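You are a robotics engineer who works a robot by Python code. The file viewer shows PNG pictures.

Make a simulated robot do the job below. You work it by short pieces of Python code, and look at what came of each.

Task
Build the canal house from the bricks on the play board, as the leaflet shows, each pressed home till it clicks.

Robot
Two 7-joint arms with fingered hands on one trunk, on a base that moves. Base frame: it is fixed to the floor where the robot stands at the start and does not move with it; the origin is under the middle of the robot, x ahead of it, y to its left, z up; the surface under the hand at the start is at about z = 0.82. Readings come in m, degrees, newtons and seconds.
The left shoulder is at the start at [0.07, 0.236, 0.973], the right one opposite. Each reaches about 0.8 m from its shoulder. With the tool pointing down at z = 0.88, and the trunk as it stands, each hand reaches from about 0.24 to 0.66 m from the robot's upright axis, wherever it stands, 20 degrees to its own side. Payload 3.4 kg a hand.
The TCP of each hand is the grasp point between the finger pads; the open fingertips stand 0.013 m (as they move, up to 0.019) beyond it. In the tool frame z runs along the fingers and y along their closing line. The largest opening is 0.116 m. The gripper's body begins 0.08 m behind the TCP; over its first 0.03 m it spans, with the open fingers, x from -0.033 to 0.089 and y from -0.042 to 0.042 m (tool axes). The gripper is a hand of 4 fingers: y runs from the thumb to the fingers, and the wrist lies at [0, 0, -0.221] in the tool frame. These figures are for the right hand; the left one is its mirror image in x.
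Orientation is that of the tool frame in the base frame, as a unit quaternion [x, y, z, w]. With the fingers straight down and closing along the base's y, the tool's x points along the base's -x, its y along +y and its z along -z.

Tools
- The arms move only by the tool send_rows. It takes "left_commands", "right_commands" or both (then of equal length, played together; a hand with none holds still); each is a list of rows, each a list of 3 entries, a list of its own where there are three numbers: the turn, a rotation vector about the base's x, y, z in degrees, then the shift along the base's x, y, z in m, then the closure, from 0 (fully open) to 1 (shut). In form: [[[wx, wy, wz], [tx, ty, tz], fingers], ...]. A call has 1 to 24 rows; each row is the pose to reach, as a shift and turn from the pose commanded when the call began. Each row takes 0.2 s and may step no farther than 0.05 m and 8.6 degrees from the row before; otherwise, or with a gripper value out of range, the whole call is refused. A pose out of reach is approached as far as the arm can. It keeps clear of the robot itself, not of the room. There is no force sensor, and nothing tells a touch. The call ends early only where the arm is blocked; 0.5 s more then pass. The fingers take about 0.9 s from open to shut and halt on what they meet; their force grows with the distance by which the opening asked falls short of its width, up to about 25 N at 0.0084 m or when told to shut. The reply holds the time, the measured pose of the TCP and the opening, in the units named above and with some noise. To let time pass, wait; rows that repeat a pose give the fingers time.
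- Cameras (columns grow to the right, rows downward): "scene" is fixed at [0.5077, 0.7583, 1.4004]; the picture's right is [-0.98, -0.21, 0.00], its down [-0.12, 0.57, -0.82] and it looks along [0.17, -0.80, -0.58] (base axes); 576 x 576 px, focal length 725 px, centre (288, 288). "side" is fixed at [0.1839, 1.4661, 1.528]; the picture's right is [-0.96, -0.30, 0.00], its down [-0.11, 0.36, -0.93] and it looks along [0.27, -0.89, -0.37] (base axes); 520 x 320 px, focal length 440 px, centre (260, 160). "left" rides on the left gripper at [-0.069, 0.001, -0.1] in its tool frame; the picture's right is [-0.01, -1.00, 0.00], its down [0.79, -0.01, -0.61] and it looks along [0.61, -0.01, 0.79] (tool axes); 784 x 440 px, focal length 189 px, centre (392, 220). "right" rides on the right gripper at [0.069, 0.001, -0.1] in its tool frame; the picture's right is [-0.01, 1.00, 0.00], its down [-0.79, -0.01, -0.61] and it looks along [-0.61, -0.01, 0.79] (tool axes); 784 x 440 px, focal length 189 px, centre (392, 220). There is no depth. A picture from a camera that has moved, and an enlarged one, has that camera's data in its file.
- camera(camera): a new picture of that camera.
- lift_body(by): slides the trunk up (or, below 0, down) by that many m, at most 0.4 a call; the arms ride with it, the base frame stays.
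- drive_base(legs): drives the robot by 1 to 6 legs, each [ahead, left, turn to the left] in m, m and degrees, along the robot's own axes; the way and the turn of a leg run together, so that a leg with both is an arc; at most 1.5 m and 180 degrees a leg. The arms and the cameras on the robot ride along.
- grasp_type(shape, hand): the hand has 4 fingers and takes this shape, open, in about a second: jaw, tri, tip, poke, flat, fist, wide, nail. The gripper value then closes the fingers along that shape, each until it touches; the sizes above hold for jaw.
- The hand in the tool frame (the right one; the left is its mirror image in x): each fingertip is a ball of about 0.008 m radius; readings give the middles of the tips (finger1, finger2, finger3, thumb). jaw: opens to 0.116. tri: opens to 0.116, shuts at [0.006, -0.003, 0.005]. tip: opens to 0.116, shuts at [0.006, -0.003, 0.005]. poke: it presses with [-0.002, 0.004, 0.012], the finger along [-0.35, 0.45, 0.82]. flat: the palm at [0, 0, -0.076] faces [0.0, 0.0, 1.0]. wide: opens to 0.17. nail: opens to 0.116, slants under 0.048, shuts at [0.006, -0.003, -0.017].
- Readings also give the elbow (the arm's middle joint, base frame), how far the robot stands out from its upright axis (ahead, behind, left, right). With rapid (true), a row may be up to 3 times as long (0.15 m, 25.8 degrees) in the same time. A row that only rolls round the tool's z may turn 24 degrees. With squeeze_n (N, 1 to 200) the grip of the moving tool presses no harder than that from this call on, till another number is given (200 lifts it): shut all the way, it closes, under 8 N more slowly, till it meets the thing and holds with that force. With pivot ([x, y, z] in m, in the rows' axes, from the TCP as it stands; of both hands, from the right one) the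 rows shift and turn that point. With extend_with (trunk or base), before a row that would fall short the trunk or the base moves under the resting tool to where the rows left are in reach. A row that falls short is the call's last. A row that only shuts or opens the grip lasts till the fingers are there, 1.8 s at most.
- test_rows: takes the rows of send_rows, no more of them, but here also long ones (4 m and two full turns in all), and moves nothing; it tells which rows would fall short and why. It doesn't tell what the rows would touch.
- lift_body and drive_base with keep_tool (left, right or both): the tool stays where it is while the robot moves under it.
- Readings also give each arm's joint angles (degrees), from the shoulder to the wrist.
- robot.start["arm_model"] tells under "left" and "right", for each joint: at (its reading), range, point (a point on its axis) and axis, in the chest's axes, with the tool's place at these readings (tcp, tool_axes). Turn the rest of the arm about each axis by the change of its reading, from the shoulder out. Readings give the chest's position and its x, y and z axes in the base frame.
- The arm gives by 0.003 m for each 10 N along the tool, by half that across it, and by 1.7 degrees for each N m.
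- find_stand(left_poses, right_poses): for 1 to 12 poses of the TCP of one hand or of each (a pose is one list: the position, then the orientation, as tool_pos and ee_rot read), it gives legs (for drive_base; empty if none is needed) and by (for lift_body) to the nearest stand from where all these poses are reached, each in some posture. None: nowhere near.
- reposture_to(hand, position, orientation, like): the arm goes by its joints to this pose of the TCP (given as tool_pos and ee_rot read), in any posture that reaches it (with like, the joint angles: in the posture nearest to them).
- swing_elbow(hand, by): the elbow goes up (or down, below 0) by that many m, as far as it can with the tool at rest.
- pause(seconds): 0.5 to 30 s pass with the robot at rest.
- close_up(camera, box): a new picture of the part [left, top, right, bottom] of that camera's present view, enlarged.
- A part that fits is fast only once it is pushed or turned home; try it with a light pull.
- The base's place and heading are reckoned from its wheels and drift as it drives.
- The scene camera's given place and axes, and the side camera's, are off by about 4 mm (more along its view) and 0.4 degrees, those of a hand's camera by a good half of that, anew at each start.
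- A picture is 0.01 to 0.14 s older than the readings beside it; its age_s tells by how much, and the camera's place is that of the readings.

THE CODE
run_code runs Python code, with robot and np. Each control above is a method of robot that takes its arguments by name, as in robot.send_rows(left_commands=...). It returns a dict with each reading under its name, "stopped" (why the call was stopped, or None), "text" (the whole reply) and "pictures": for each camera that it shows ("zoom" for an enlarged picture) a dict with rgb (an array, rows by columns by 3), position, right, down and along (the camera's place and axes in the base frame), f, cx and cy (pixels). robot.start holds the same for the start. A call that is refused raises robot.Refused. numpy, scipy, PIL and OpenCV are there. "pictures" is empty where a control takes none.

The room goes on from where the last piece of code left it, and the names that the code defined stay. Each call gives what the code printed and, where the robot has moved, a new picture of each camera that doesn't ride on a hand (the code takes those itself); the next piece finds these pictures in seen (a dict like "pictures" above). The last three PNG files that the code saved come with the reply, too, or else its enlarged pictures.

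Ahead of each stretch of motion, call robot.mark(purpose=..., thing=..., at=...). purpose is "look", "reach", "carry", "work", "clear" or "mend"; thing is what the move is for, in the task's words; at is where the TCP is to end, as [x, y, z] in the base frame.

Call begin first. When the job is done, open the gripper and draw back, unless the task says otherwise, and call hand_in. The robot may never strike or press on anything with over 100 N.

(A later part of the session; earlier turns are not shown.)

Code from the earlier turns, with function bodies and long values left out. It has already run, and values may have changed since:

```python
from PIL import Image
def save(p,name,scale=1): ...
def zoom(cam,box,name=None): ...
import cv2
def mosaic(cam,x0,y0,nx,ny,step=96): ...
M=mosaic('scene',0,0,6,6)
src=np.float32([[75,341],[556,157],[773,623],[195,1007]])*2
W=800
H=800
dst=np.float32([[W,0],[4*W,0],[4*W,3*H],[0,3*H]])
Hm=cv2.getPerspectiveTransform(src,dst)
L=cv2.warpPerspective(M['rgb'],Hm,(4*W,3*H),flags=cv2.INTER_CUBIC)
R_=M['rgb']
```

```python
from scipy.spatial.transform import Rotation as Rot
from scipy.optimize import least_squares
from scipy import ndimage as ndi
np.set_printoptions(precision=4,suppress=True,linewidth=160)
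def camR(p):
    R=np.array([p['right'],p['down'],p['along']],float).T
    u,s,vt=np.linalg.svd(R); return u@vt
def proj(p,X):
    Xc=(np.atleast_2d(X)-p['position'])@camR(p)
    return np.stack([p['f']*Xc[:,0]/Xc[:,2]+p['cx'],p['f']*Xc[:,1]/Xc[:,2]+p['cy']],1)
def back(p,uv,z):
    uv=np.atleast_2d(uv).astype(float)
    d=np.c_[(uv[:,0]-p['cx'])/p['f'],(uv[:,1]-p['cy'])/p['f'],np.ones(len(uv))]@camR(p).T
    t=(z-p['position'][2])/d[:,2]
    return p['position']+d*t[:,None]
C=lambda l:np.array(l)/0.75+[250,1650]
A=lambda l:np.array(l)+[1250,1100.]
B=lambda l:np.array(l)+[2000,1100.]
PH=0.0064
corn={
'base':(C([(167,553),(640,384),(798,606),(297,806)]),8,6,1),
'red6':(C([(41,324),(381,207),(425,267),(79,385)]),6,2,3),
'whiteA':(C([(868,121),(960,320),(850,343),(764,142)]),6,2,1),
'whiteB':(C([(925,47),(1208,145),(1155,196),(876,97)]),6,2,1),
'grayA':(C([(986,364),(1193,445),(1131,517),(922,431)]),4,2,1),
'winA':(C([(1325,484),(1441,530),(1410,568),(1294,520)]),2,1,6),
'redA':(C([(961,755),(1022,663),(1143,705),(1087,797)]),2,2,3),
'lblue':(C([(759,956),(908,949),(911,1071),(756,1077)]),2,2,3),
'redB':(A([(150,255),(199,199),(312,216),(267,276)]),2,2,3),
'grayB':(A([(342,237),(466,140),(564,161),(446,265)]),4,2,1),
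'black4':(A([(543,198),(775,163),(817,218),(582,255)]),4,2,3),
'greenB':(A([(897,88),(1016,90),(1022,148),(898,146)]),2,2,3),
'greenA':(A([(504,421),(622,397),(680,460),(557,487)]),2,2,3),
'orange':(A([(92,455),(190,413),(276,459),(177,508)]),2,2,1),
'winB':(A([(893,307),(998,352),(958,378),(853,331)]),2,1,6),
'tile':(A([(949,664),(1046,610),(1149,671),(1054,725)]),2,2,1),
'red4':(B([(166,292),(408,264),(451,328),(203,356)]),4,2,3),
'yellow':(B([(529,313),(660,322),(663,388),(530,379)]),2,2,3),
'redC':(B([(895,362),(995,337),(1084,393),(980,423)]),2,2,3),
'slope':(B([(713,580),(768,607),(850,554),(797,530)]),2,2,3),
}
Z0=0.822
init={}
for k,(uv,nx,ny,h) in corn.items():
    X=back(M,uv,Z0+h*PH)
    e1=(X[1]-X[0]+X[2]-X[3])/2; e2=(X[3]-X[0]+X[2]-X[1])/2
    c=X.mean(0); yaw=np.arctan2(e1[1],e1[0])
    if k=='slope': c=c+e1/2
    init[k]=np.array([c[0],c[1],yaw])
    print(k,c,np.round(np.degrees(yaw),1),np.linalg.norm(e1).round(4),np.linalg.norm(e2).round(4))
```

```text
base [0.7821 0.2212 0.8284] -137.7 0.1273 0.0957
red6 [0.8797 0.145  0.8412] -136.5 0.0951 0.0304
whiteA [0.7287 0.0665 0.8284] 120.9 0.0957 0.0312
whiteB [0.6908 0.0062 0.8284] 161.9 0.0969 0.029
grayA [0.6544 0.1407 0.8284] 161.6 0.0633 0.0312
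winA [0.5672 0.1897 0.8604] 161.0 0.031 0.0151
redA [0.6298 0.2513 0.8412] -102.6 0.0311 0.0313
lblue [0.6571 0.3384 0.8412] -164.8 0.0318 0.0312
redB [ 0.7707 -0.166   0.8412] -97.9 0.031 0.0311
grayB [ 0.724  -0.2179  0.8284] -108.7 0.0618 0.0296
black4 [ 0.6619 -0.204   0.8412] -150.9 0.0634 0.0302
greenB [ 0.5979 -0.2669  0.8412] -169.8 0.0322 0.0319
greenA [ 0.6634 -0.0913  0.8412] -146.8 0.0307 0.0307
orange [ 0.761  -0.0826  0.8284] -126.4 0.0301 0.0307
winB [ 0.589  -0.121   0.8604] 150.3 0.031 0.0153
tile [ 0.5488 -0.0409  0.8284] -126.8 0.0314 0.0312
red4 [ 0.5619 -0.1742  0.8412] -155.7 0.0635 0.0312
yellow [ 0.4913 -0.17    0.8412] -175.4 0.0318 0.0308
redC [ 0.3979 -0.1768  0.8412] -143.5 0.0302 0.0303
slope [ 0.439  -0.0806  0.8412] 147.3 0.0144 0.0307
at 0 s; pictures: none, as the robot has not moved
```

```python
lib = r'''
import numpy as np, cv2
from PIL import Image
from scipy.spatial.transform import Rotation as Rot
from scipy.optimize import least_squares
from scipy import ndimage as ndi
G=dict(P=0.016,gap=0.0001,rs=0.0047,rh=0.003,hs=0.0045,PH=0.0064)
SPEC={'base':(8,6,1),'red6':(6,2,3),'whiteA':(6,2,1),'whiteB':(6,2,1),'grayA':(4,2,1),'grayB':(4,2,1),'winA':(2,1,6),'winB':(2,1,6),
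'redA':(2,2,3),'redB':(2,2,3),'redC':(2,2,3),'lblue':(2,2,3),'black4':(4,2,3),'greenA':(2,2,3),'greenB':(2,2,3),'orange':(2,2,1),'tile':(2,2,1),
'red4':(4,2,3),'yellow':(2,2,3),'slope':(2,2,3)}
def T_of(x,y,z,yaw,rx=0,ry=0):
    T=np.eye(4); T[:3,:3]=(Rot.from_rotvec([rx,ry,0])*Rot.from_rotvec([0,0,yaw])).as_matrix(); T[:3,3]=[x,y,z]; return T
def xf(T,X): return X@T[:3,:3].T+T[:3,3]
def studs(k,g=G):
    nx,ny,h=SPEC[k]
    if k=='tile': return np.zeros((0,2))
    S=np.array([[(i-(nx-1)/2)*g['P'],(j-(ny-1)/2)*g['P']] for i in range(nx) for j in range(ny)])
    if k=='slope': S=S[S[:,0]<0]
    return S
def poly(k,g=G):
    nx,ny,h=SPEC[k]; a=nx*g['P']/2-g['gap']; b=ny*g['P']/2-g['gap']; H=h*g['PH']
    if k=='slope': prof=[(-a,0),(a,0),(a,g.get('lip',0.0064)),(0,H),(-a,H)]
    else: prof=[(-a,0),(a,0),(a,H),(-a,H)]
    n=len(prof); prof=np.array(prof)
    planes=[]
    for i in range(n):
        d=prof[(i+1)%n]-prof[i]; nn=np.array([d[1],0,-d[0]]); nn/=np.linalg.norm(nn)
        planes.append((nn,nn@np.array([prof[i][0],0,prof[i][1]])))
    planes+= [(np.array([0,-1.,0]),b),(np.array([0,1.,0]),b)]
    E=[]
    for i in range(n):
        p,q=prof[i],prof[(i+1)%n]
        E.append(([p[0],-b,p[1]],[p[0],b,p[1]]))
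        for s in(-b,b): E.append(([p[0],s,p[1]],[q[0],s,q[1]]))
    return planes,np.array(E),H
NS=14
def samples(k,g=G,ds=0.0015,holes=True):
    planes,E,H=poly(k,g); _,E0,_=poly(k,G)
    P=[];D=[];K=[]
    for (p,q),(p0,q0) in zip(E,E0):
        n=max(2,int(np.linalg.norm(q0-p0)/ds))
        t=(np.arange(n)+0.5)/n
        P.append(p+np.outer(t,q-p)); D.append(np.tile((q-p)/np.linalg.norm(q-p),(n,1)))
        K+= [0 if max(p[2],q[2])>1e-6 else 3]*n
    an=np.arange(NS)*2*np.pi/NS
    for s in studs(k,g):
        for r,kk in ((g['rs'],1),(g['rh'],2)):
            if kk==2 and not holes: continue
            P.append(np.c_[s[0]+r*np.cos(an),s[1]+r*np.sin(an),np.full(NS,H+g['hs'])]); D.append(np.c_[-np.sin(an),np.cos(an),0*an]); K+=[kk]*NS
    return np.vstack(P),np.vstack(D),np.array(K)
def hidden(Xw,cpos,k,T,g=G,eps=0.0002):
    Ti=np.linalg.inv(T); X=xf(Ti,Xw); c=xf(Ti,cpos[None])[0]
    d=c-X; d/=np.linalg.norm(d,axis=1)[:,None]
    planes,E,H=poly(k,g)
    t0=np.zeros(len(X)); t1=np.full(len(X),9.)
    for n,o in planes:
        dn=d@n; num=(o-eps)-X@n
        with np.errstate(all='ignore'): t=num/dn
        t1=np.where(dn>0,np.minimum(t1,t),t1); t0=np.where(dn<0,np.maximum(t0,t),t0)
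    hid=t1>t0
    for s in studs(k,g):
        o=X[:,:2]-s; a=(d[:,:2]**2).sum(1); b=(o*d[:,:2]).sum(1); cc=(o**2).sum(1)-(g['rs']+0.0002)**2
        disc=b*b-a*cc; ok=disc>0; sq=np.sqrt(np.maximum(disc,0))
        ta=(-b-sq)/a; tb=(-b+sq)/a
        za=(H-X[:,2])/d[:,2]; zb=(H+g['hs']-eps-X[:,2])/d[:,2]
        lo=np.maximum(np.maximum(ta,np.minimum(za,zb)),0); hi=np.minimum(tb,np.maximum(za,zb))
        hid|=ok&(hi>lo)
    return hid
def camR(p):
    if 'R' in p: return p['R']
    R=np.array([p['right'],p['down'],p['along']],float).T
    u,s,vt=np.linalg.svd(R); return u@vt
def proj(p,X):
    Xc=(np.atleast_2d(X)-p['position'])@camR(p)
    return np.stack([p['f']*Xc[:,0]/Xc[:,2]+p['cx'],p['f']*Xc[:,1]/Xc[:,2]+p['cy']],1)
def smooth(p,sig=1.0):
    key='sm%g'%sig
    if key not in p:
        im=np.sqrt(np.asarray(p['rgb'],np.float32)/255+0.02)*255
        p[key]=cv2.GaussianBlur(im,(0,0),sig)
    return p[key]
def match(p,k,T,scene,rng=6,g=G,thr=2.0,sig=1.0,mask=None,holes=True):
    P,D,K=samples(k,g,holes=True); Xw=xf(T,P); cpos=np.asarray(p['position'],float)
    vis=~hidden(Xw,cpos,k,T,g)
    if not holes: vis&=K!=2
    for kk,TT in scene.items():
        if kk!=k and np.linalg.norm(TT[:3,3]-T[:3,3])<0.25: vis&=~hidden(Xw,cpos,kk,TT,g,eps=0.00015)
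    vis&=((Xw-cpos)@camR(p)[:,2])>0.01
    uv=proj(p,Xw); t=proj(p,Xw+1e-4*D@T[:3,:3].T)-uv; t/=np.linalg.norm(t,axis=1)[:,None]+1e-12; n=np.c_[-t[:,1],t[:,0]]
    h,w=p['rgb'].shape[:2]
    vis&=(uv[:,0]>rng+2)&(uv[:,0]<w-rng-2)&(uv[:,1]>rng+2)&(uv[:,1]<h-rng-2)
    if mask is not None: vis&=~mask(uv,Xw)
    idx=np.where(vis)[0]
    if len(idx)==0: return idx,np.zeros((0,2)),np.zeros((0,2)),np.zeros(0)
    s=np.arange(-rng-0.5,rng+0.51,0.5); im=smooth(p,sig)
    prof=0
    for o in(-1.5,0,1.5):
        Q=uv[idx,None,:]+s[None,:,None]*n[idx,None,:]+o*t[idx,None,:]-0.5
        prof=prof+cv2.remap(im,Q[...,0].astype(np.float32),Q[...,1].astype(np.float32),cv2.INTER_CUBIC)/3
    gr=np.linalg.norm(prof[:,2:]-prof[:,:-2],axis=2); ss=s[1:-1]
    pk=np.zeros_like(gr,bool); pk[:,1:-1]=(gr[:,1:-1]>=gr[:,2:])&(gr[:,1:-1]>gr[:,:-2])
    sc=np.where(pk,np.sqrt(gr)*np.exp(-0.5*(ss/(rng*0.7))**2),0)
    j=np.clip(sc.argmax(1),1,len(ss)-2); r=np.arange(len(idx)); a,b,c=gr[r,j-1],gr[r,j],gr[r,j+1]
    off=ss[j]+0.5*np.clip(0.5*(a-c)/(a-2*b+c-1e-9),-1,1)
    ok=(b>thr)&(sc.max(1)>0)
    wt=np.minimum(b/8,1)*np.where(K[idx]==3,0.6,1)
    return idx[ok],(uv[idx]+off[:,None]*n[idx])[ok],n[idx][ok],wt[ok]
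def resid(p,P,T,m):
    idx,q,n,w=m
    return ((proj(p,xf(T,P[idx]))-q)*n).sum(1)*w
def draw(p,scene,keys=None,box=None,scale=1,g=G,col=(255,0,255)):
    im=np.asarray(p['rgb']).astype(np.uint8)
    if box is None: box=[0,0,im.shape[1],im.shape[0]]
    box=[int(max(box[0],0)),int(max(box[1],0)),int(min(box[2],im.shape[1])),int(min(box[3],im.shape[0]))]
    im=np.ascontiguousarray(im[box[1]:box[3],box[0]:box[2]])
    if scale!=1: im=cv2.resize(im,None,fx=scale,fy=scale,interpolation=cv2.INTER_CUBIC if scale>1 else cv2.INTER_AREA)
    cpos=np.asarray(p['position'],float)
    for k in (keys if keys is not None else scene):
        P,D,K=samples(k,g); Xw=xf(scene[k],P); vis=(K!=2)&(((Xw-cpos)@camR(p)[:,2])>0.01)
        for kk,TT in scene.items():
            if np.linalg.norm(TT[:3,3]-scene[k][:3,3])<0.25: vis&=~hidden(Xw,cpos,kk,TT,g)
        for u in (proj(p,Xw[vis])-box[:2])*scale-0.5:
            if abs(u).max()<1e4: cv2.circle(im,(int(u[0]*16),int(u[1]*16)),12,col,-1,cv2.LINE_AA,4)
    return im
'''
open('lib.py','w').write(lib); exec(lib)
scene={k:T_of(v[0],v[1],Z0,v[2]) for k,v in init.items()}
def fit3(p,k,T,scene,rngs=(10,6,4,3),free=(0,1,5),**kw):
    P=samples(k)[0]
    for rng in rngs:
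        m=match(p,k,T,scene,rng,**kw)
        def mk(x):
            d=np.zeros(6); d[list(free)]=x
            T2=T.copy(); T2[:3,:3]=Rot.from_rotvec(d[3:]*0.03).as_matrix()@T[:3,:3]; T2[:3,3]+=d[:3]*1e-3; return T2
        s=least_squares(lambda x:resid(p,P,mk(x),m),np.zeros(len(free)),loss='cauchy',f_scale=max(0.5,rng/5))
        T=mk(s.x)
    return T,np.median(abs(s.fun)),len(s.fun)
def yawof(T): return np.degrees(np.arctan2(T[1,0],T[0,0]))
for k in scene:
    scene[k],e,n=fit3(M,k,scene[k],scene)
    print(k,scene[k][:3,3],round(yawof(scene[k]),1),round(e,2),n)
Image.fromarray(draw(M,scene,box=[1250,1100,2650,1950])).save('a.png')
Image.fromarray(draw(M,scene,box=[250,1900,1750,2850])).save('b.png')
```

```text
base [0.7823 0.2213 0.822 ] -137.5 0.46 1742
red6 [0.8795 0.1454 0.822 ] -135.7 0.57 590
whiteA [0.7288 0.0664 0.822 ] 120.9 0.56 559
whiteB [0.6905 0.0056 0.822 ] 162.1 0.55 550
grayA [0.6544 0.1409 0.822 ] 161.3 0.64 407
winA [0.5672 0.1899 0.822 ] 160.6 0.49 209
redA [0.6298 0.2515 0.822 ] -102.5 0.72 265
lblue [0.6571 0.3386 0.822 ] -164.2 0.53 268
redB [ 0.771  -0.1661  0.822 ] -97.0 0.7 260
grayB [ 0.7245 -0.2181  0.822 ] -107.3 0.62 397
black4 [ 0.6619 -0.204   0.822 ] -150.8 0.64 422
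greenB [ 0.5976 -0.2666  0.822 ] -170.2 0.56 261
greenA [ 0.6631 -0.0914  0.822 ] -145.2 0.67 260
orange [ 0.761 -0.083  0.822] -124.3 0.71 230
winB [ 0.5889 -0.1211  0.822 ] 148.8 0.52 205
tile [ 0.5488 -0.0413  0.822 ] -126.7 0.44 138
red4 [ 0.5618 -0.1735  0.822 ] -155.8 0.72 352
yellow [ 0.491  -0.1695  0.822 ] -176.0 0.61 261
redC [ 0.3975 -0.1759  0.822 ] -141.0 0.64 254
slope [ 0.4386 -0.0801  0.822 ] 147.8 0.73 216
at 0 s; pictures: a.png, b.png
```

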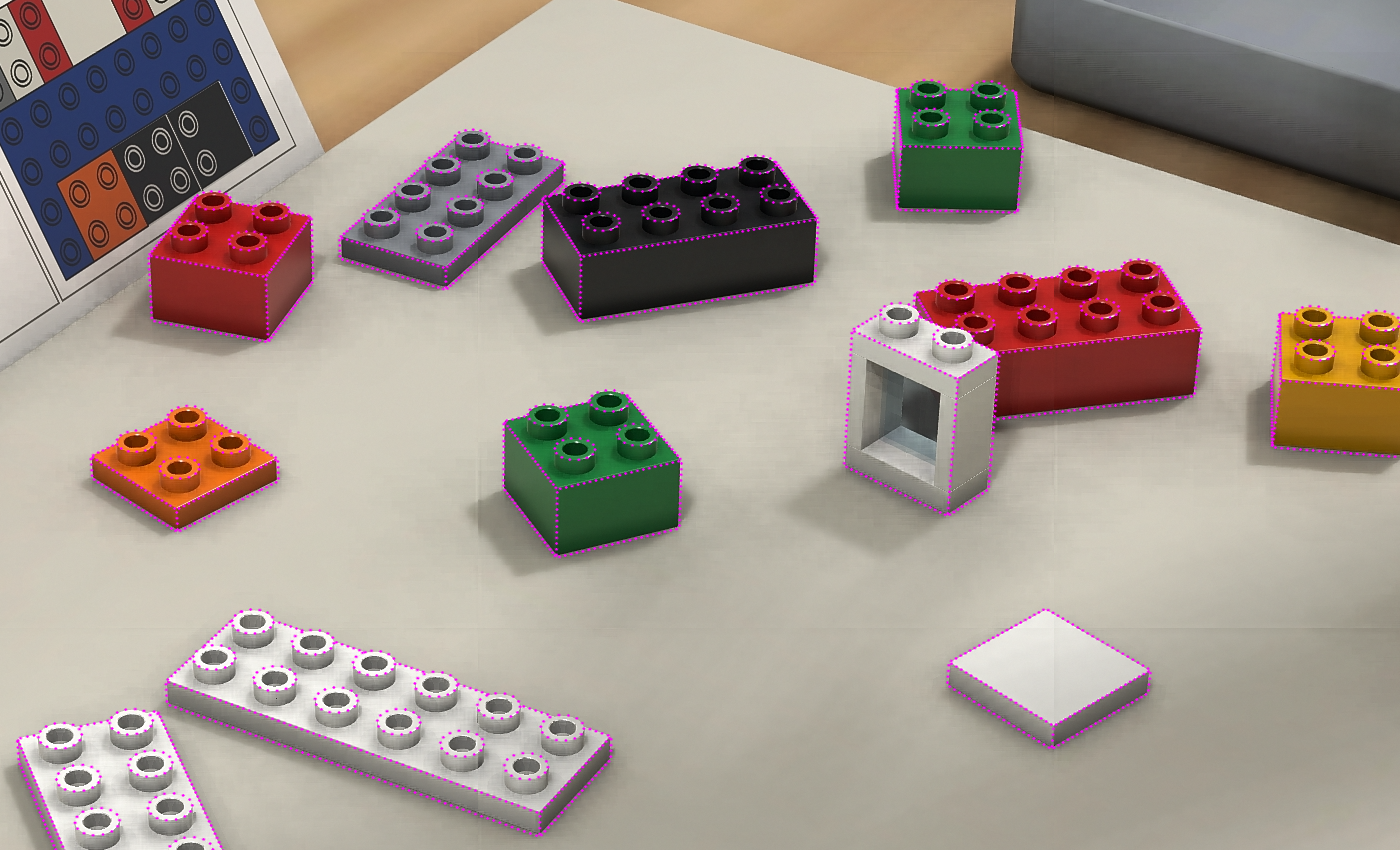

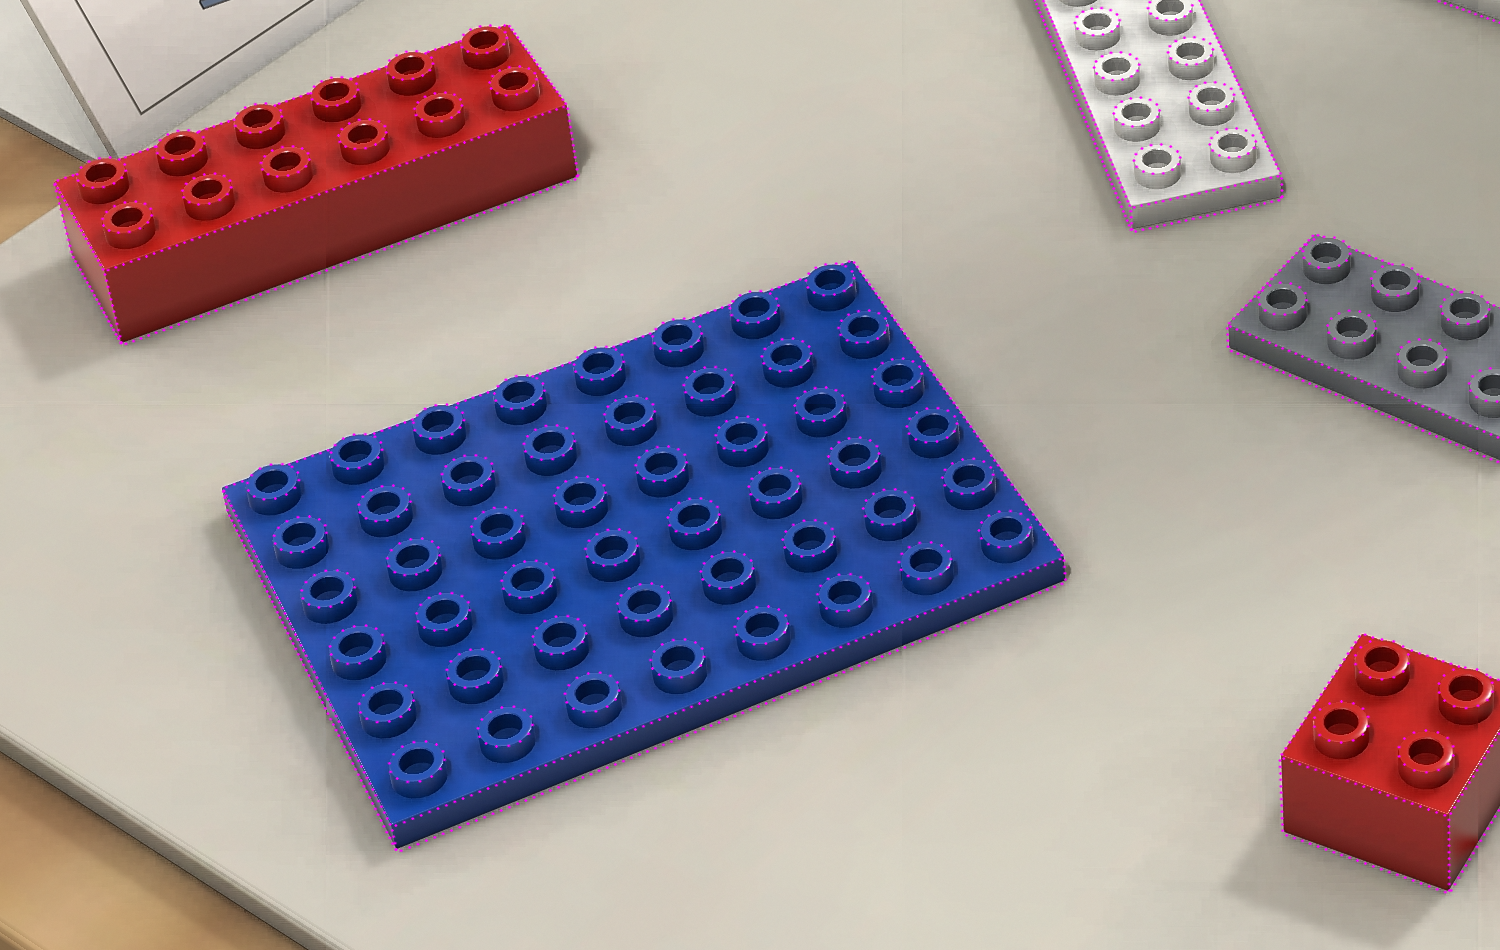

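```python
for i in range(4):
    r=robot.close_up(camera='right',box=[300,120,430,193]); p=r['pictures']['zoom']
    print(p['rgb'].shape,{k:v for k,v in p.items() if k!='rgb'})
print(r.keys(), r['text'])
save(p,'a.png')
r=robot.camera(camera='right'); print(r.keys(),r['text'],{k:v for k,v in r['pictures']['right'].items() if k!='rgb'})
r=robot.close_up(camera='right',box=[300,120,374,194]); p=r['pictures']['zoom']
print(p['rgb'].shape,{k:v for k,v in p.items() if k!='rgb'},r['text'])
save(p,'b.png')
print(robot.start['right_tool_pos'],robot.start['right_ee_rot'])
print([m for m in dir(robot) if not m.startswith('_')])
```

```text
(440, 784, 3) {'position': array([ 0.4425, -0.1625,  1.1528]), 'right': array([ 0.0069,  1.    , -0.001 ]), 'down': array([ 0.7956, -0.0049,  0.6058]), 'along': array([ 0.6058, -0.0051, -0.7957]), 'f': 1137.9, 'cx': 554.7, 'cy': 602.7, 'age_s': 0.032}
(440, 784, 3) {'position': array([ 0.4425, -0.1625,  1.1528]), 'right': array([ 0.0069,  1.    , -0.001 ]), 'down': array([ 0.7956, -0.0049,  0.6058]), 'along': array([ 0.6058, -0.0051, -0.7957]), 'f': 1137.9, 'cx': 554.7, 'cy': 602.7, 'age_s': 0.032}
(440, 784, 3) {'position': array([ 0.4425, -0.1625,  1.1528]), 'right': array([ 0.0069,  1.    , -0.001 ]), 'down': array([ 0.7956, -0.0049,  0.6058]), 'along': array([ 0.6058, -0.0051, -0.7957]), 'f': 1137.9, 'cx': 554.7, 'cy': 602.7, 'age_s': 0.032}
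(440, 784, 3) {'position': array([ 0.4425, -0.1625,  1.1528]), 'right': array([ 0.0069,  1.    , -0.001 ]), 'down': array([ 0.7956, -0.0049,  0.6058]), 'along': array([ 0.6058, -0.0051, -0.7957]), 'f': 1137.9, 'cx': 554.7, 'cy': 602.7, 'age_s': 0.032}
dict_keys(['stopped', 'text', '6.03 times; it has an f, cx and cy of its own', 'pictures']) 6.03 times; it has an f, cx and cy of its own
dict_keys(['stopped', 'text', 'taken', 'pictures']) taken {'position': array([ 0.4425, -0.1625,  1.1528]), 'right': array([ 0.0069,  1.    , -0.001 ]), 'down': array([ 0.7956, -0.0049,  0.6058]), 'along': array([ 0.6058, -0.0051, -0.7957]), 'f': 188.8, 'cx': 392.0, 'cy': 220.0, 'age_s': 0.032}
(440, 784, 3) {'position': array([ 0.4425, -0.1625,  1.1528]), 'right': array([ 0.0069,  1.    , -0.001 ]), 'down': array([ 0.7956, -0.0049,  0.6058]), 'along': array([ 0.6058, -0.0051, -0.7957]), 'f': 1122.5, 'cx': 719.0, 'cy': 594.6, 'age_s': 0.032} 5.95 times; it has an f, cx and cy of its own
[0.5121, -0.1646, 1.0535] [0.001, 1.0, 0.0, 0.0]
['Refused', 'start']
at 0 s; pictures: a.png, b.png
```

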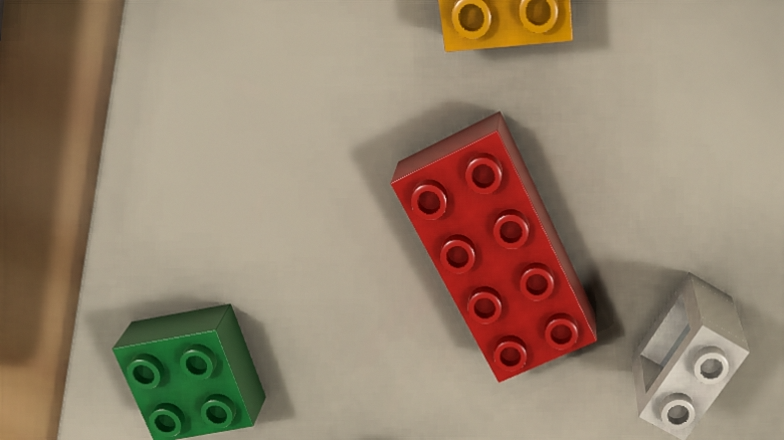

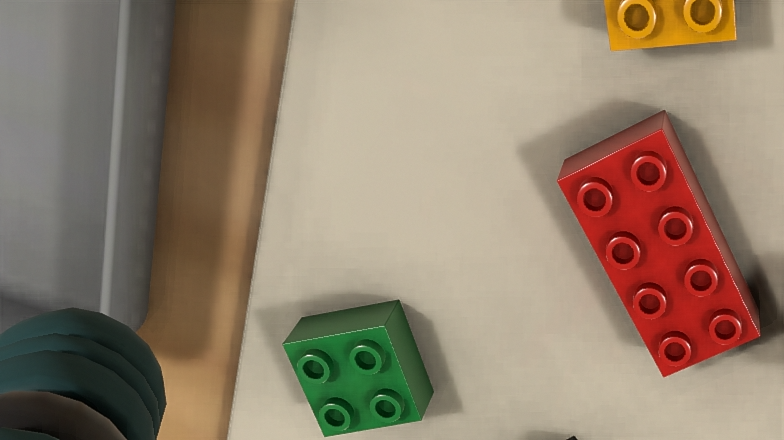

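```python
def hand_mosaic(cam,i0=0,i1=4,j0=0,j1=4):
    out=np.zeros(((j1-j0)*440,(i1-i0)*784,3),np.uint8); p0=None
    for j in range(j0,j1):
        for i in range(i0,i1):
            p=zoom(cam,[i*196,j*110,(i+1)*196,(j+1)*110])
            if p0 is None: p0=dict(p)
            out[(j-j0)*440:(j-j0+1)*440,(i-i0)*784:(i-i0+1)*784]=p['rgb']
    p0['rgb']=out
    return p0
MR=hand_mosaic('right'); ML=hand_mosaic('left')
print({k:v for k,v in MR.items() if k!='rgb'})
Image.fromarray(draw(MR,scene,box=[1100,0,2900,1200])).save('a.png')
Image.fromarray(draw(ML,scene,box=[1500,0,3136,800])).save('b.png')
# table and board outline
for nm,uv,z in [('board far right corner',[300,182],Z0),('board near right',[541,252],Z0),('board near edge',[302,574],Z0),('board left edge',[0,414],Z0),('board left edge2',[250,574],Z0),('table near',[397,574],Z0-0.005),('table near2',[575,290],Z0-0.005),('table left',[0,445],Z0-0.005),('leaflet bl',[60,342],Z0),('leaflet br',[261,208],Z0)]:
    print(nm,back(M,np.array(uv)*6,z))
```

```text
{'position': array([ 0.4425, -0.1625,  1.1528]), 'right': array([ 0.0069,  1.    , -0.001 ]), 'down': array([ 0.7956, -0.0049,  0.6058]), 'along': array([ 0.6058, -0.0051, -0.7957]), 'f': 755.2, 'cx': 1568.0, 'cy': 880.0, 'age_s': 0.032}
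board far right corner [[ 0.7255 -0.3521  0.822 ]]
board near right [[ 0.3323 -0.2063  0.822 ]]
board near edge [[0.5749 0.3873 0.822 ]]
board left edge [[0.9399 0.2648 0.822 ]]
board left edge2 [[0.6199 0.397  0.822 ]]
table near [[0.4925 0.3662 0.817 ]]
table near2 [[ 0.2914 -0.1233  0.817 ]]
table left [[0.9195 0.3022 0.817 ]]
leaflet bl [[0.9324 0.1359 0.822 ]]
leaflet br [[ 0.7695 -0.2484  0.822 ]]
at 0 s; pictures: a.png, b.png
```

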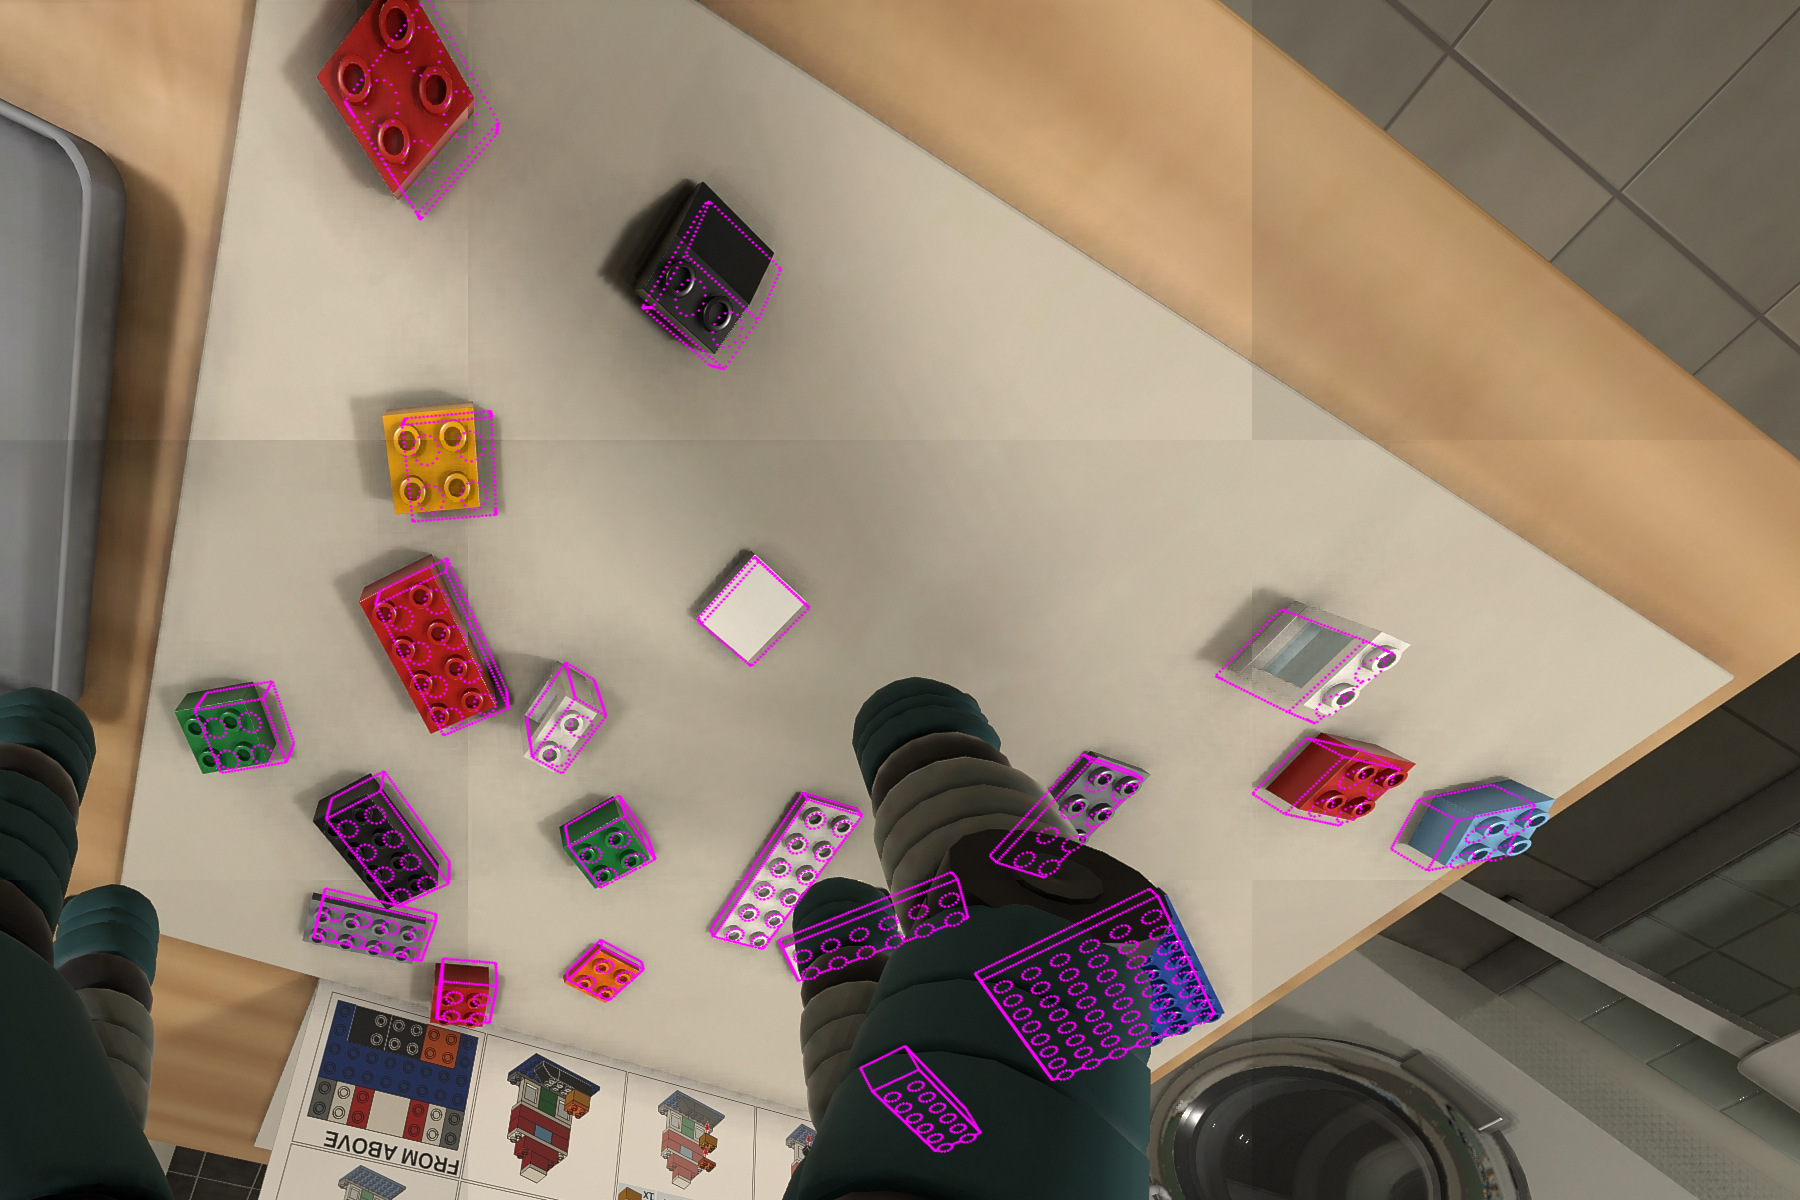

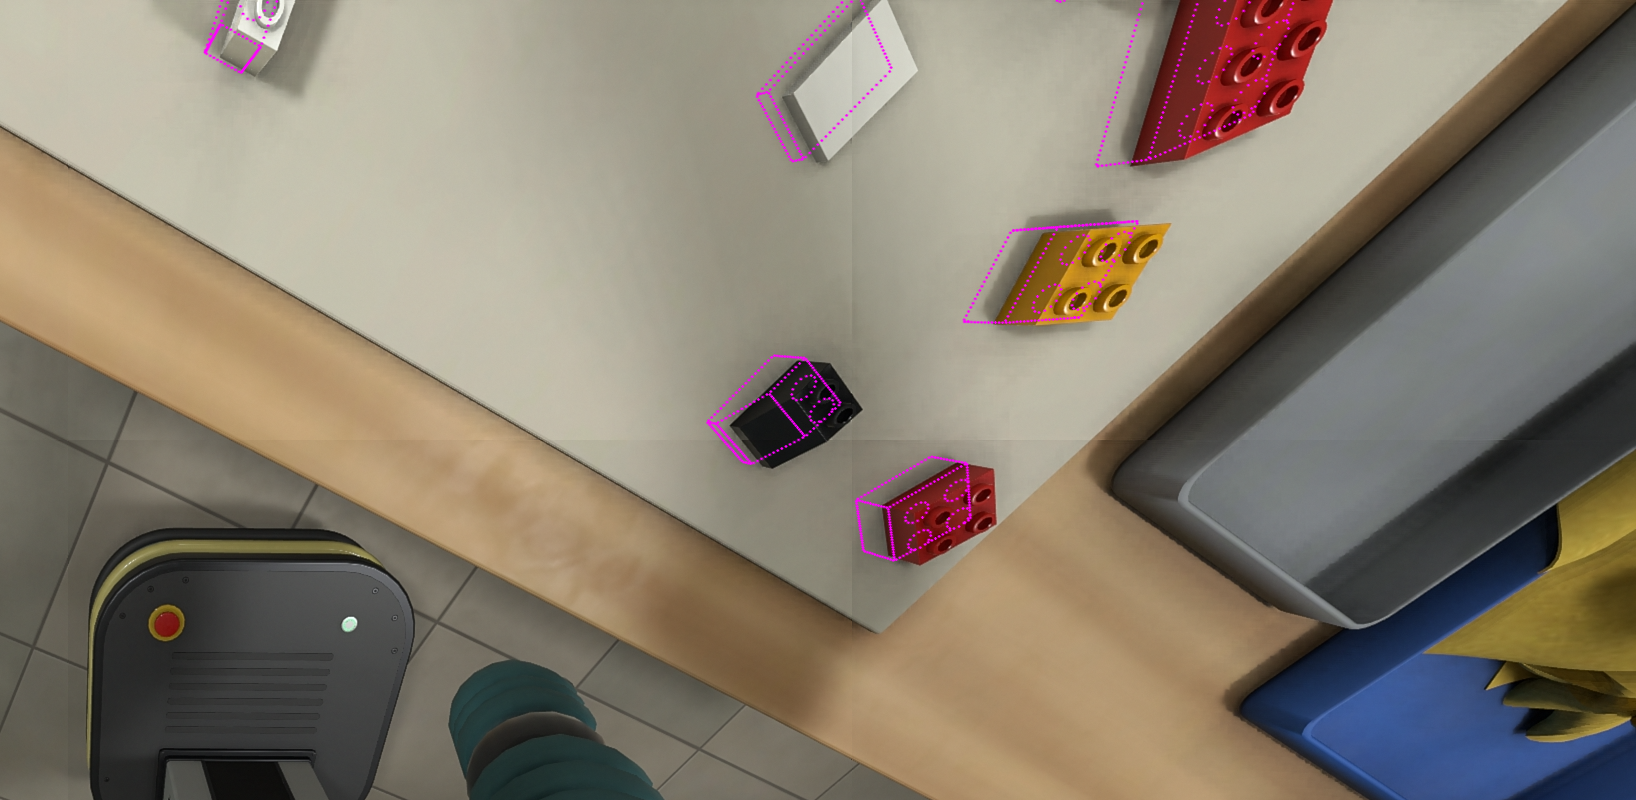

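```python
def moved(p,d):
    q={k:v for k,v in p.items()}
    q['R']=Rot.from_rotvec(np.asarray(d[3:6])*1e-3).as_matrix()@camR(p); q['position']=np.asarray(p['position'],float)+np.asarray(d[:3])*1e-3
    return q
def fitcam(p,scene,keys,d0=None,rngs=(20,12,8,5,3),g=None,mask=None,prior=None,**kw):
    g=g or G
    smooth(p); d=np.zeros(6) if d0 is None else np.array(d0,float)
    Ps={k:samples(k,g)[0] for k in keys}
    for rng in rngs:
        q=moved(p,d); ms={k:match(q,k,scene[k],scene,rng,g=g,mask=mask,**kw) for k in keys}
        def f(x):
            q=moved(p,x); return np.concatenate([resid(q,Ps[k],scene[k],ms[k]) for k in keys if len(ms[k][0])]+([x*prior] if prior is not None else []))
        s=least_squares(f,d,loss='cauchy',f_scale=max(0.5,rng/5)); d=s.x
    return d,np.median(abs(s.fun)),len(s.fun)
kR=['redC','slope','yellow','red4','winB','tile','greenB','black4','greenA','grayB','redB','orange','whiteB','winA','redA','lblue']
dR,e,n=fitcam(MR,scene,kR,d0=[3,0,-10,0,0,0]); print(dR,e,n)
kL=['redC','slope','yellow','red4','tile','winA']
dL,e,n=fitcam(ML,scene,kL,d0=[0,3,-12,0,0,0]); print(dL,e,n)
Image.fromarray(draw(moved(MR,dR),scene,box=[1100,0,2900,1200])).save('a.png')
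Image.fromarray(draw(moved(ML,dL),scene,box=[1500,0,3136,800])).save('b.png')
```

```text
[ 3.5612  6.3608 -7.7452  0.009  -2.0679 -7.3706] 0.5857233981165537 4665
[ 0.7911  2.0665 -4.1697  8.7011 -3.207  -2.5854] 0.644979139360514 1216
at 0 s; pictures: a.png, b.png
```

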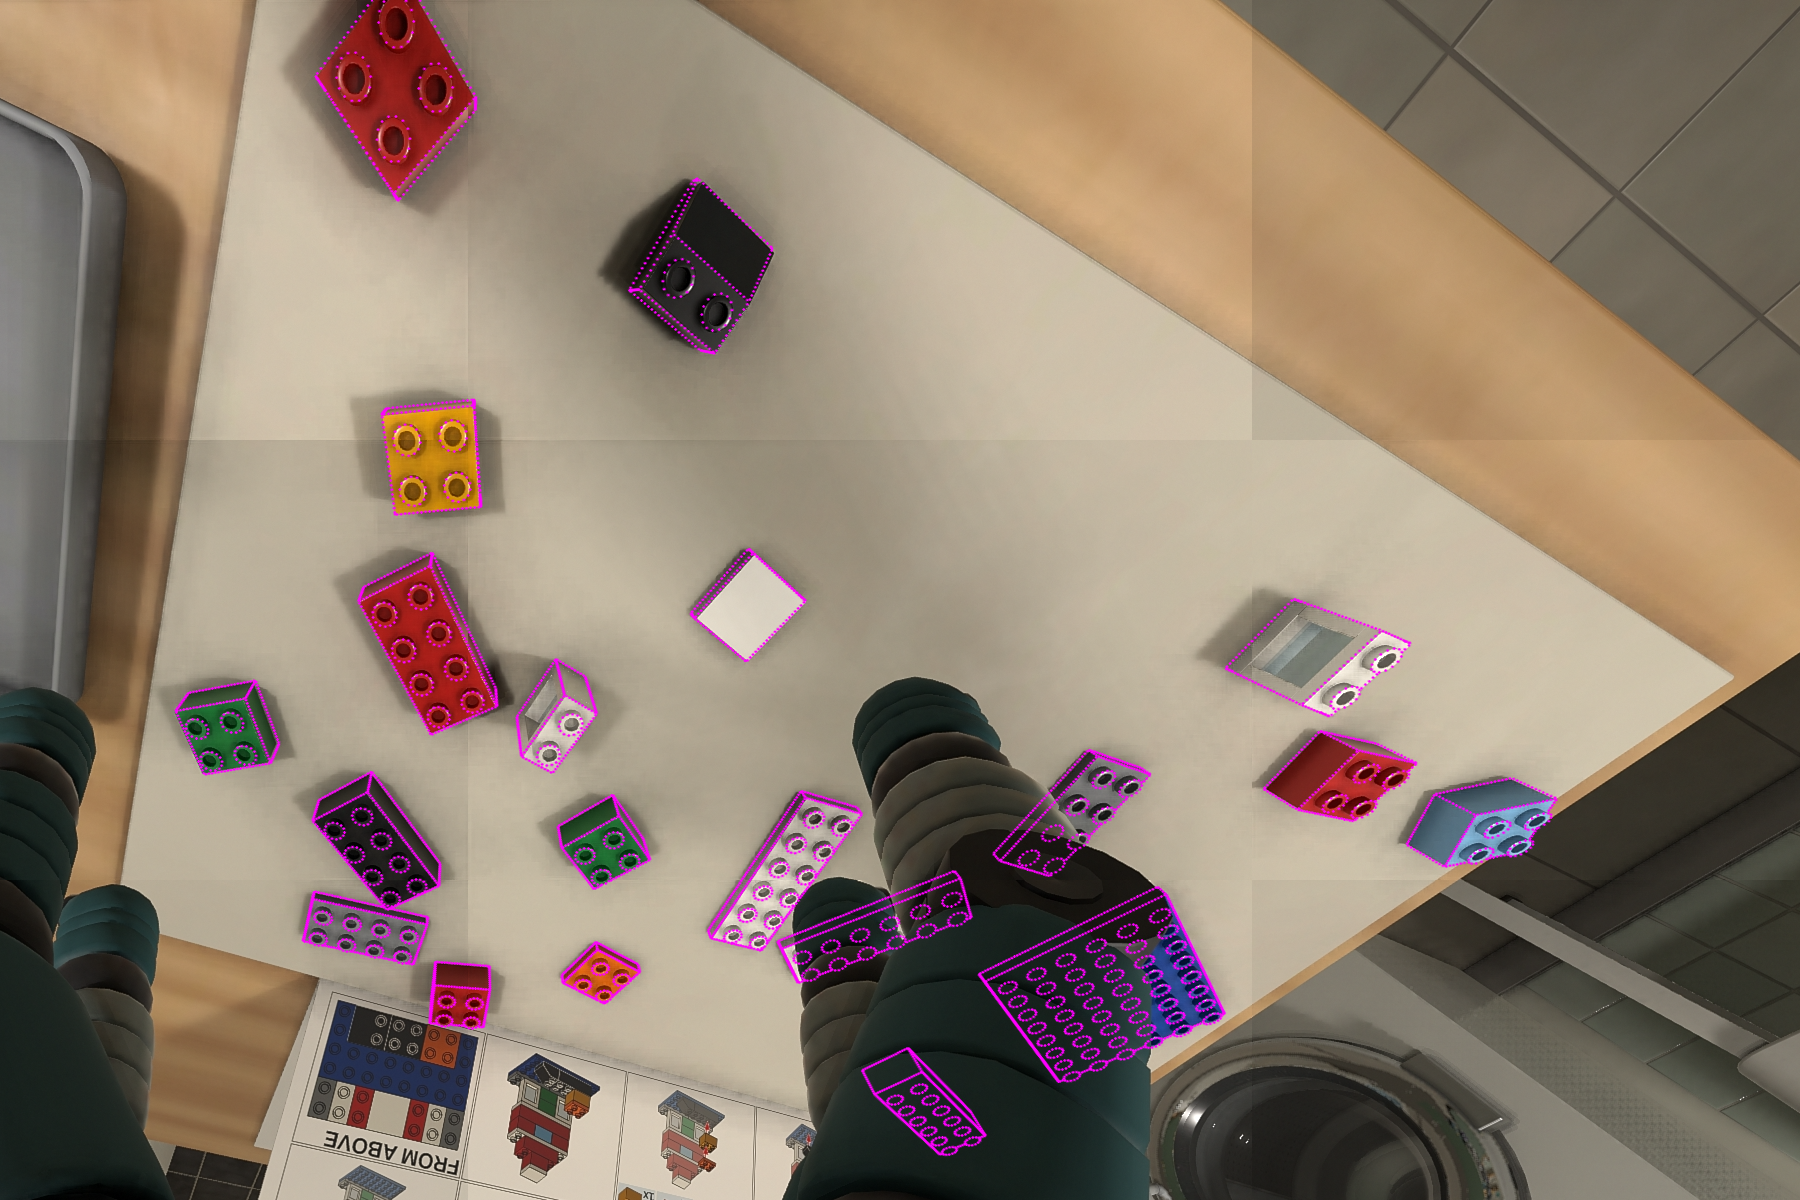

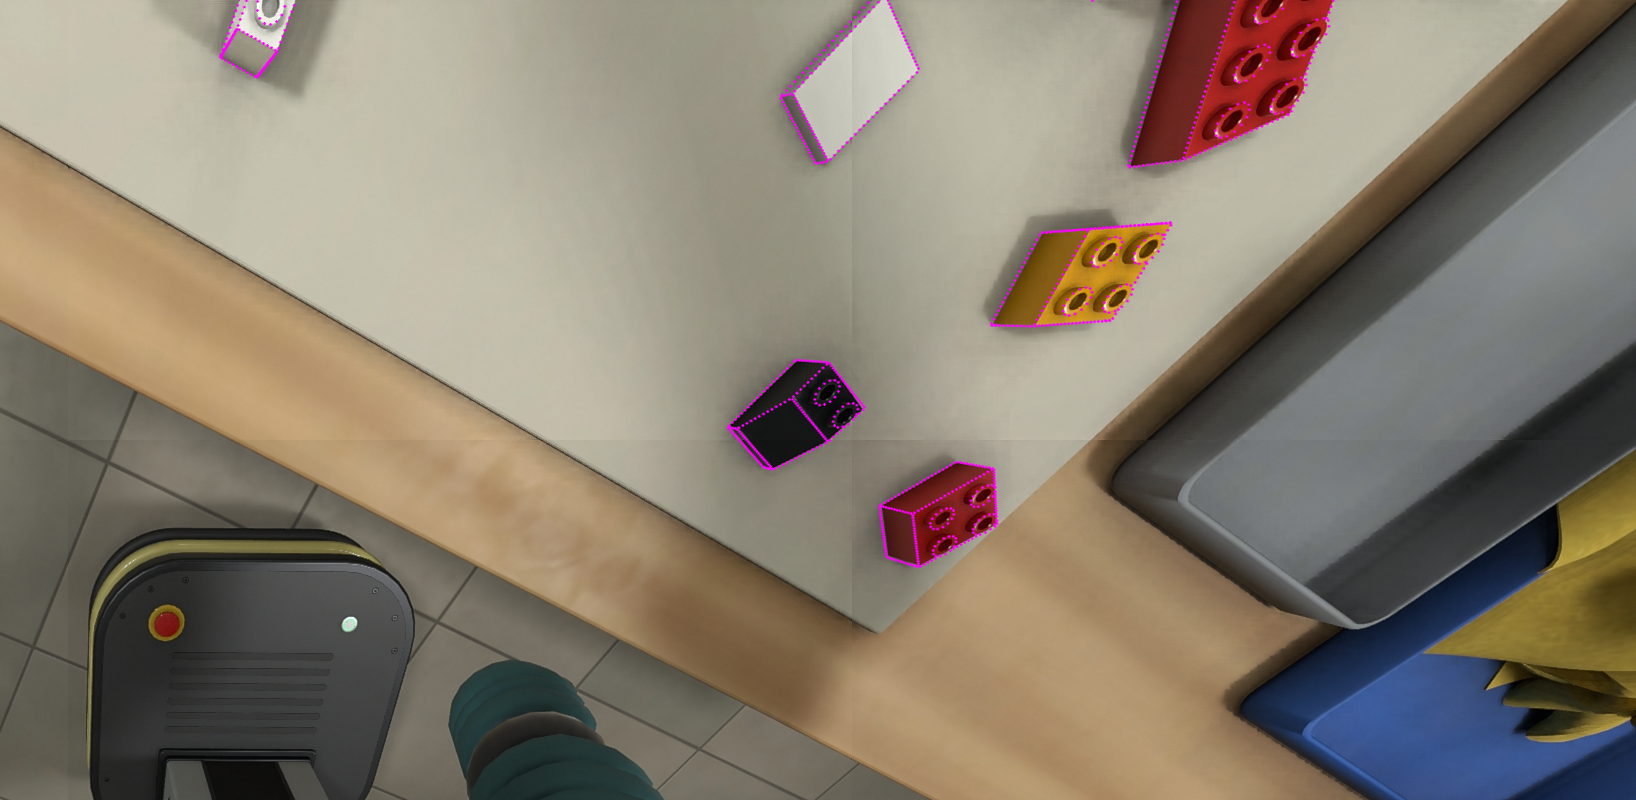

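```python
import time
keys=list(scene); gk=['P','gap','rs','rh','hs','PH','lip']; G['lip']=0.0064
views=[(M,keys,np.array([1/3,1/3,1/3,1/5,1/5,1/5])),(MR,kR,np.array([1/1.5]*3+[1/3]*3)),(ML,kL,np.array([1/1.5]*3+[1/3]*3))]
x=np.concatenate([np.concatenate([[scene[k][0,3]*1e3,scene[k][1,3]*1e3,np.radians(yawof(scene[k]))*30] for k in keys]),[Z0*1e3],[G[k]*1e3 for k in gk],np.zeros(6),dR,dL])
def unpack(x):
    z=x[60]*1e-3
    sc={k:T_of(x[3*i]*1e-3,x[3*i+1]*1e-3,z,x[3*i+2]/30) for i,k in enumerate(keys)}
    g={k:x[61+i]*1e-3 for i,k in enumerate(gk)}
    return sc,g,x[68:].reshape(-1,6)
from functools import lru_cache
@lru_cache(maxsize=400)
def sampc(k,gt): return samples(k,dict(zip(gk,gt)))[0]
t0=time.time()
for rng in (5,3,3):
    sc,g,ds=unpack(x)
    ms=[{k:match(moved(p,d),k,sc[k],sc,rng,g=g) for k in ks} for (p,ks,_),d in zip(views,ds)]
    def f(x):
        sc,g,ds=unpack(x); gt=tuple(g[k] for k in gk); out=[]
        for (p,ks,pr),d,m in zip(views,ds,ms):
            q=moved(p,d)
            r=np.concatenate([resid(q,sampc(k,gt),sc[k],m[k]) for k in ks if len(m[k][0])])
            out.append(np.sign(r)*np.sqrt(np.log1p((r/0.7)**2))*0.7)
            out.append(d*pr*1.0)
        return np.concatenate(out)
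    s=least_squares(f,x,max_nfev=12); x=s.x
    sc,g,ds=unpack(x); print(time.time()-t0,np.median(abs(s.fun)),x[60],{k:round(v*1e3,3) for k,v in g.items()}); print(ds)
```

```text
7.99958348274231 0.21553184936392403 827.8013050929123 {'P': np.float64(16.026), 'gap': np.float64(0.296), 'rs': np.float64(4.588), 'rh': np.float64(2.904), 'hs': np.float64(4.201), 'PH': np.float64(6.348), 'lip': np.float64(6.689)}
[[-3.2779 -1.9817  2.3164 -4.5172  0.8121  1.8544]
 [ 1.6385 -0.3238 -0.8009  1.1478 -0.5594 -3.4893]
 [-0.708   0.8229  0.328   1.5982 -0.4911 -1.4497]]
13.85048532485962 0.1986560967594683 827.9726681279075 {'P': np.float64(16.022), 'gap': np.float64(0.298), 'rs': np.float64(4.59), 'rh': np.float64(2.905), 'hs': np.float64(4.194), 'PH': np.float64(6.343), 'lip': np.float64(6.703)}
[[-3.3278 -2.1065  2.1943 -4.6952  0.8118  1.8439]
 [ 1.6389 -0.4081 -0.6446  1.235  -0.347  -3.4157]
 [-0.6952  0.9384  0.2045  1.0601 -0.4309 -1.5555]]
18.34148406982422 0.19838845945424416 827.9698003823055 {'P': np.float64(16.023), 'gap': np.float64(0.299), 'rs': np.float64(4.59), 'rh': np.float64(2.905), 'hs': np.float64(4.193), 'PH': np.float64(6.343), 'lip': np.float64(6.703)}
[[-3.3182 -2.0954  2.1987 -4.69    0.804   1.8375]
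 [ 1.6418 -0.4017 -0.656   1.2396 -0.3683 -3.4242]
 [-0.7008  0.9294  0.2153  1.0983 -0.4599 -1.5453]]
at 0 s; pictures: none, as the robot has not moved
```

```python
G.update(P=0.016,gap=0.0003,rs=0.0046,rh=0.0029,hs=0.0042,PH=0.0064,lip=0.0064)
scene=sc; Z0=x[60]*1e-3; dS=ds[0].copy(); ds0=ds.copy()
def side_mosaic():
    out=np.zeros((320*4,520*4,3),np.uint8); p0=None
    for j in range(4):
        for i in range(4):
            p=zoom('side',[i*130,j*80,(i+1)*130,(j+1)*80])
            if p0 is None: p0=dict(p)
            out[j*320:(j+1)*320,i*520:(i+1)*520]=p['rgb']
    p0['rgb']=out; return p0
MS=side_mosaic()
Image.fromarray(MS['rgb'][0:1280,500:2080]).save('a.png')
Image.fromarray(M['rgb'][0:1700,2300:3456]).resize((867,1275)).save('b.png')
Image.fromarray(ML['rgb'][300:1400,1200:2500]).save('c.png')
```

```text
at 0 s; pictures: a.png, b.png, c.png
```

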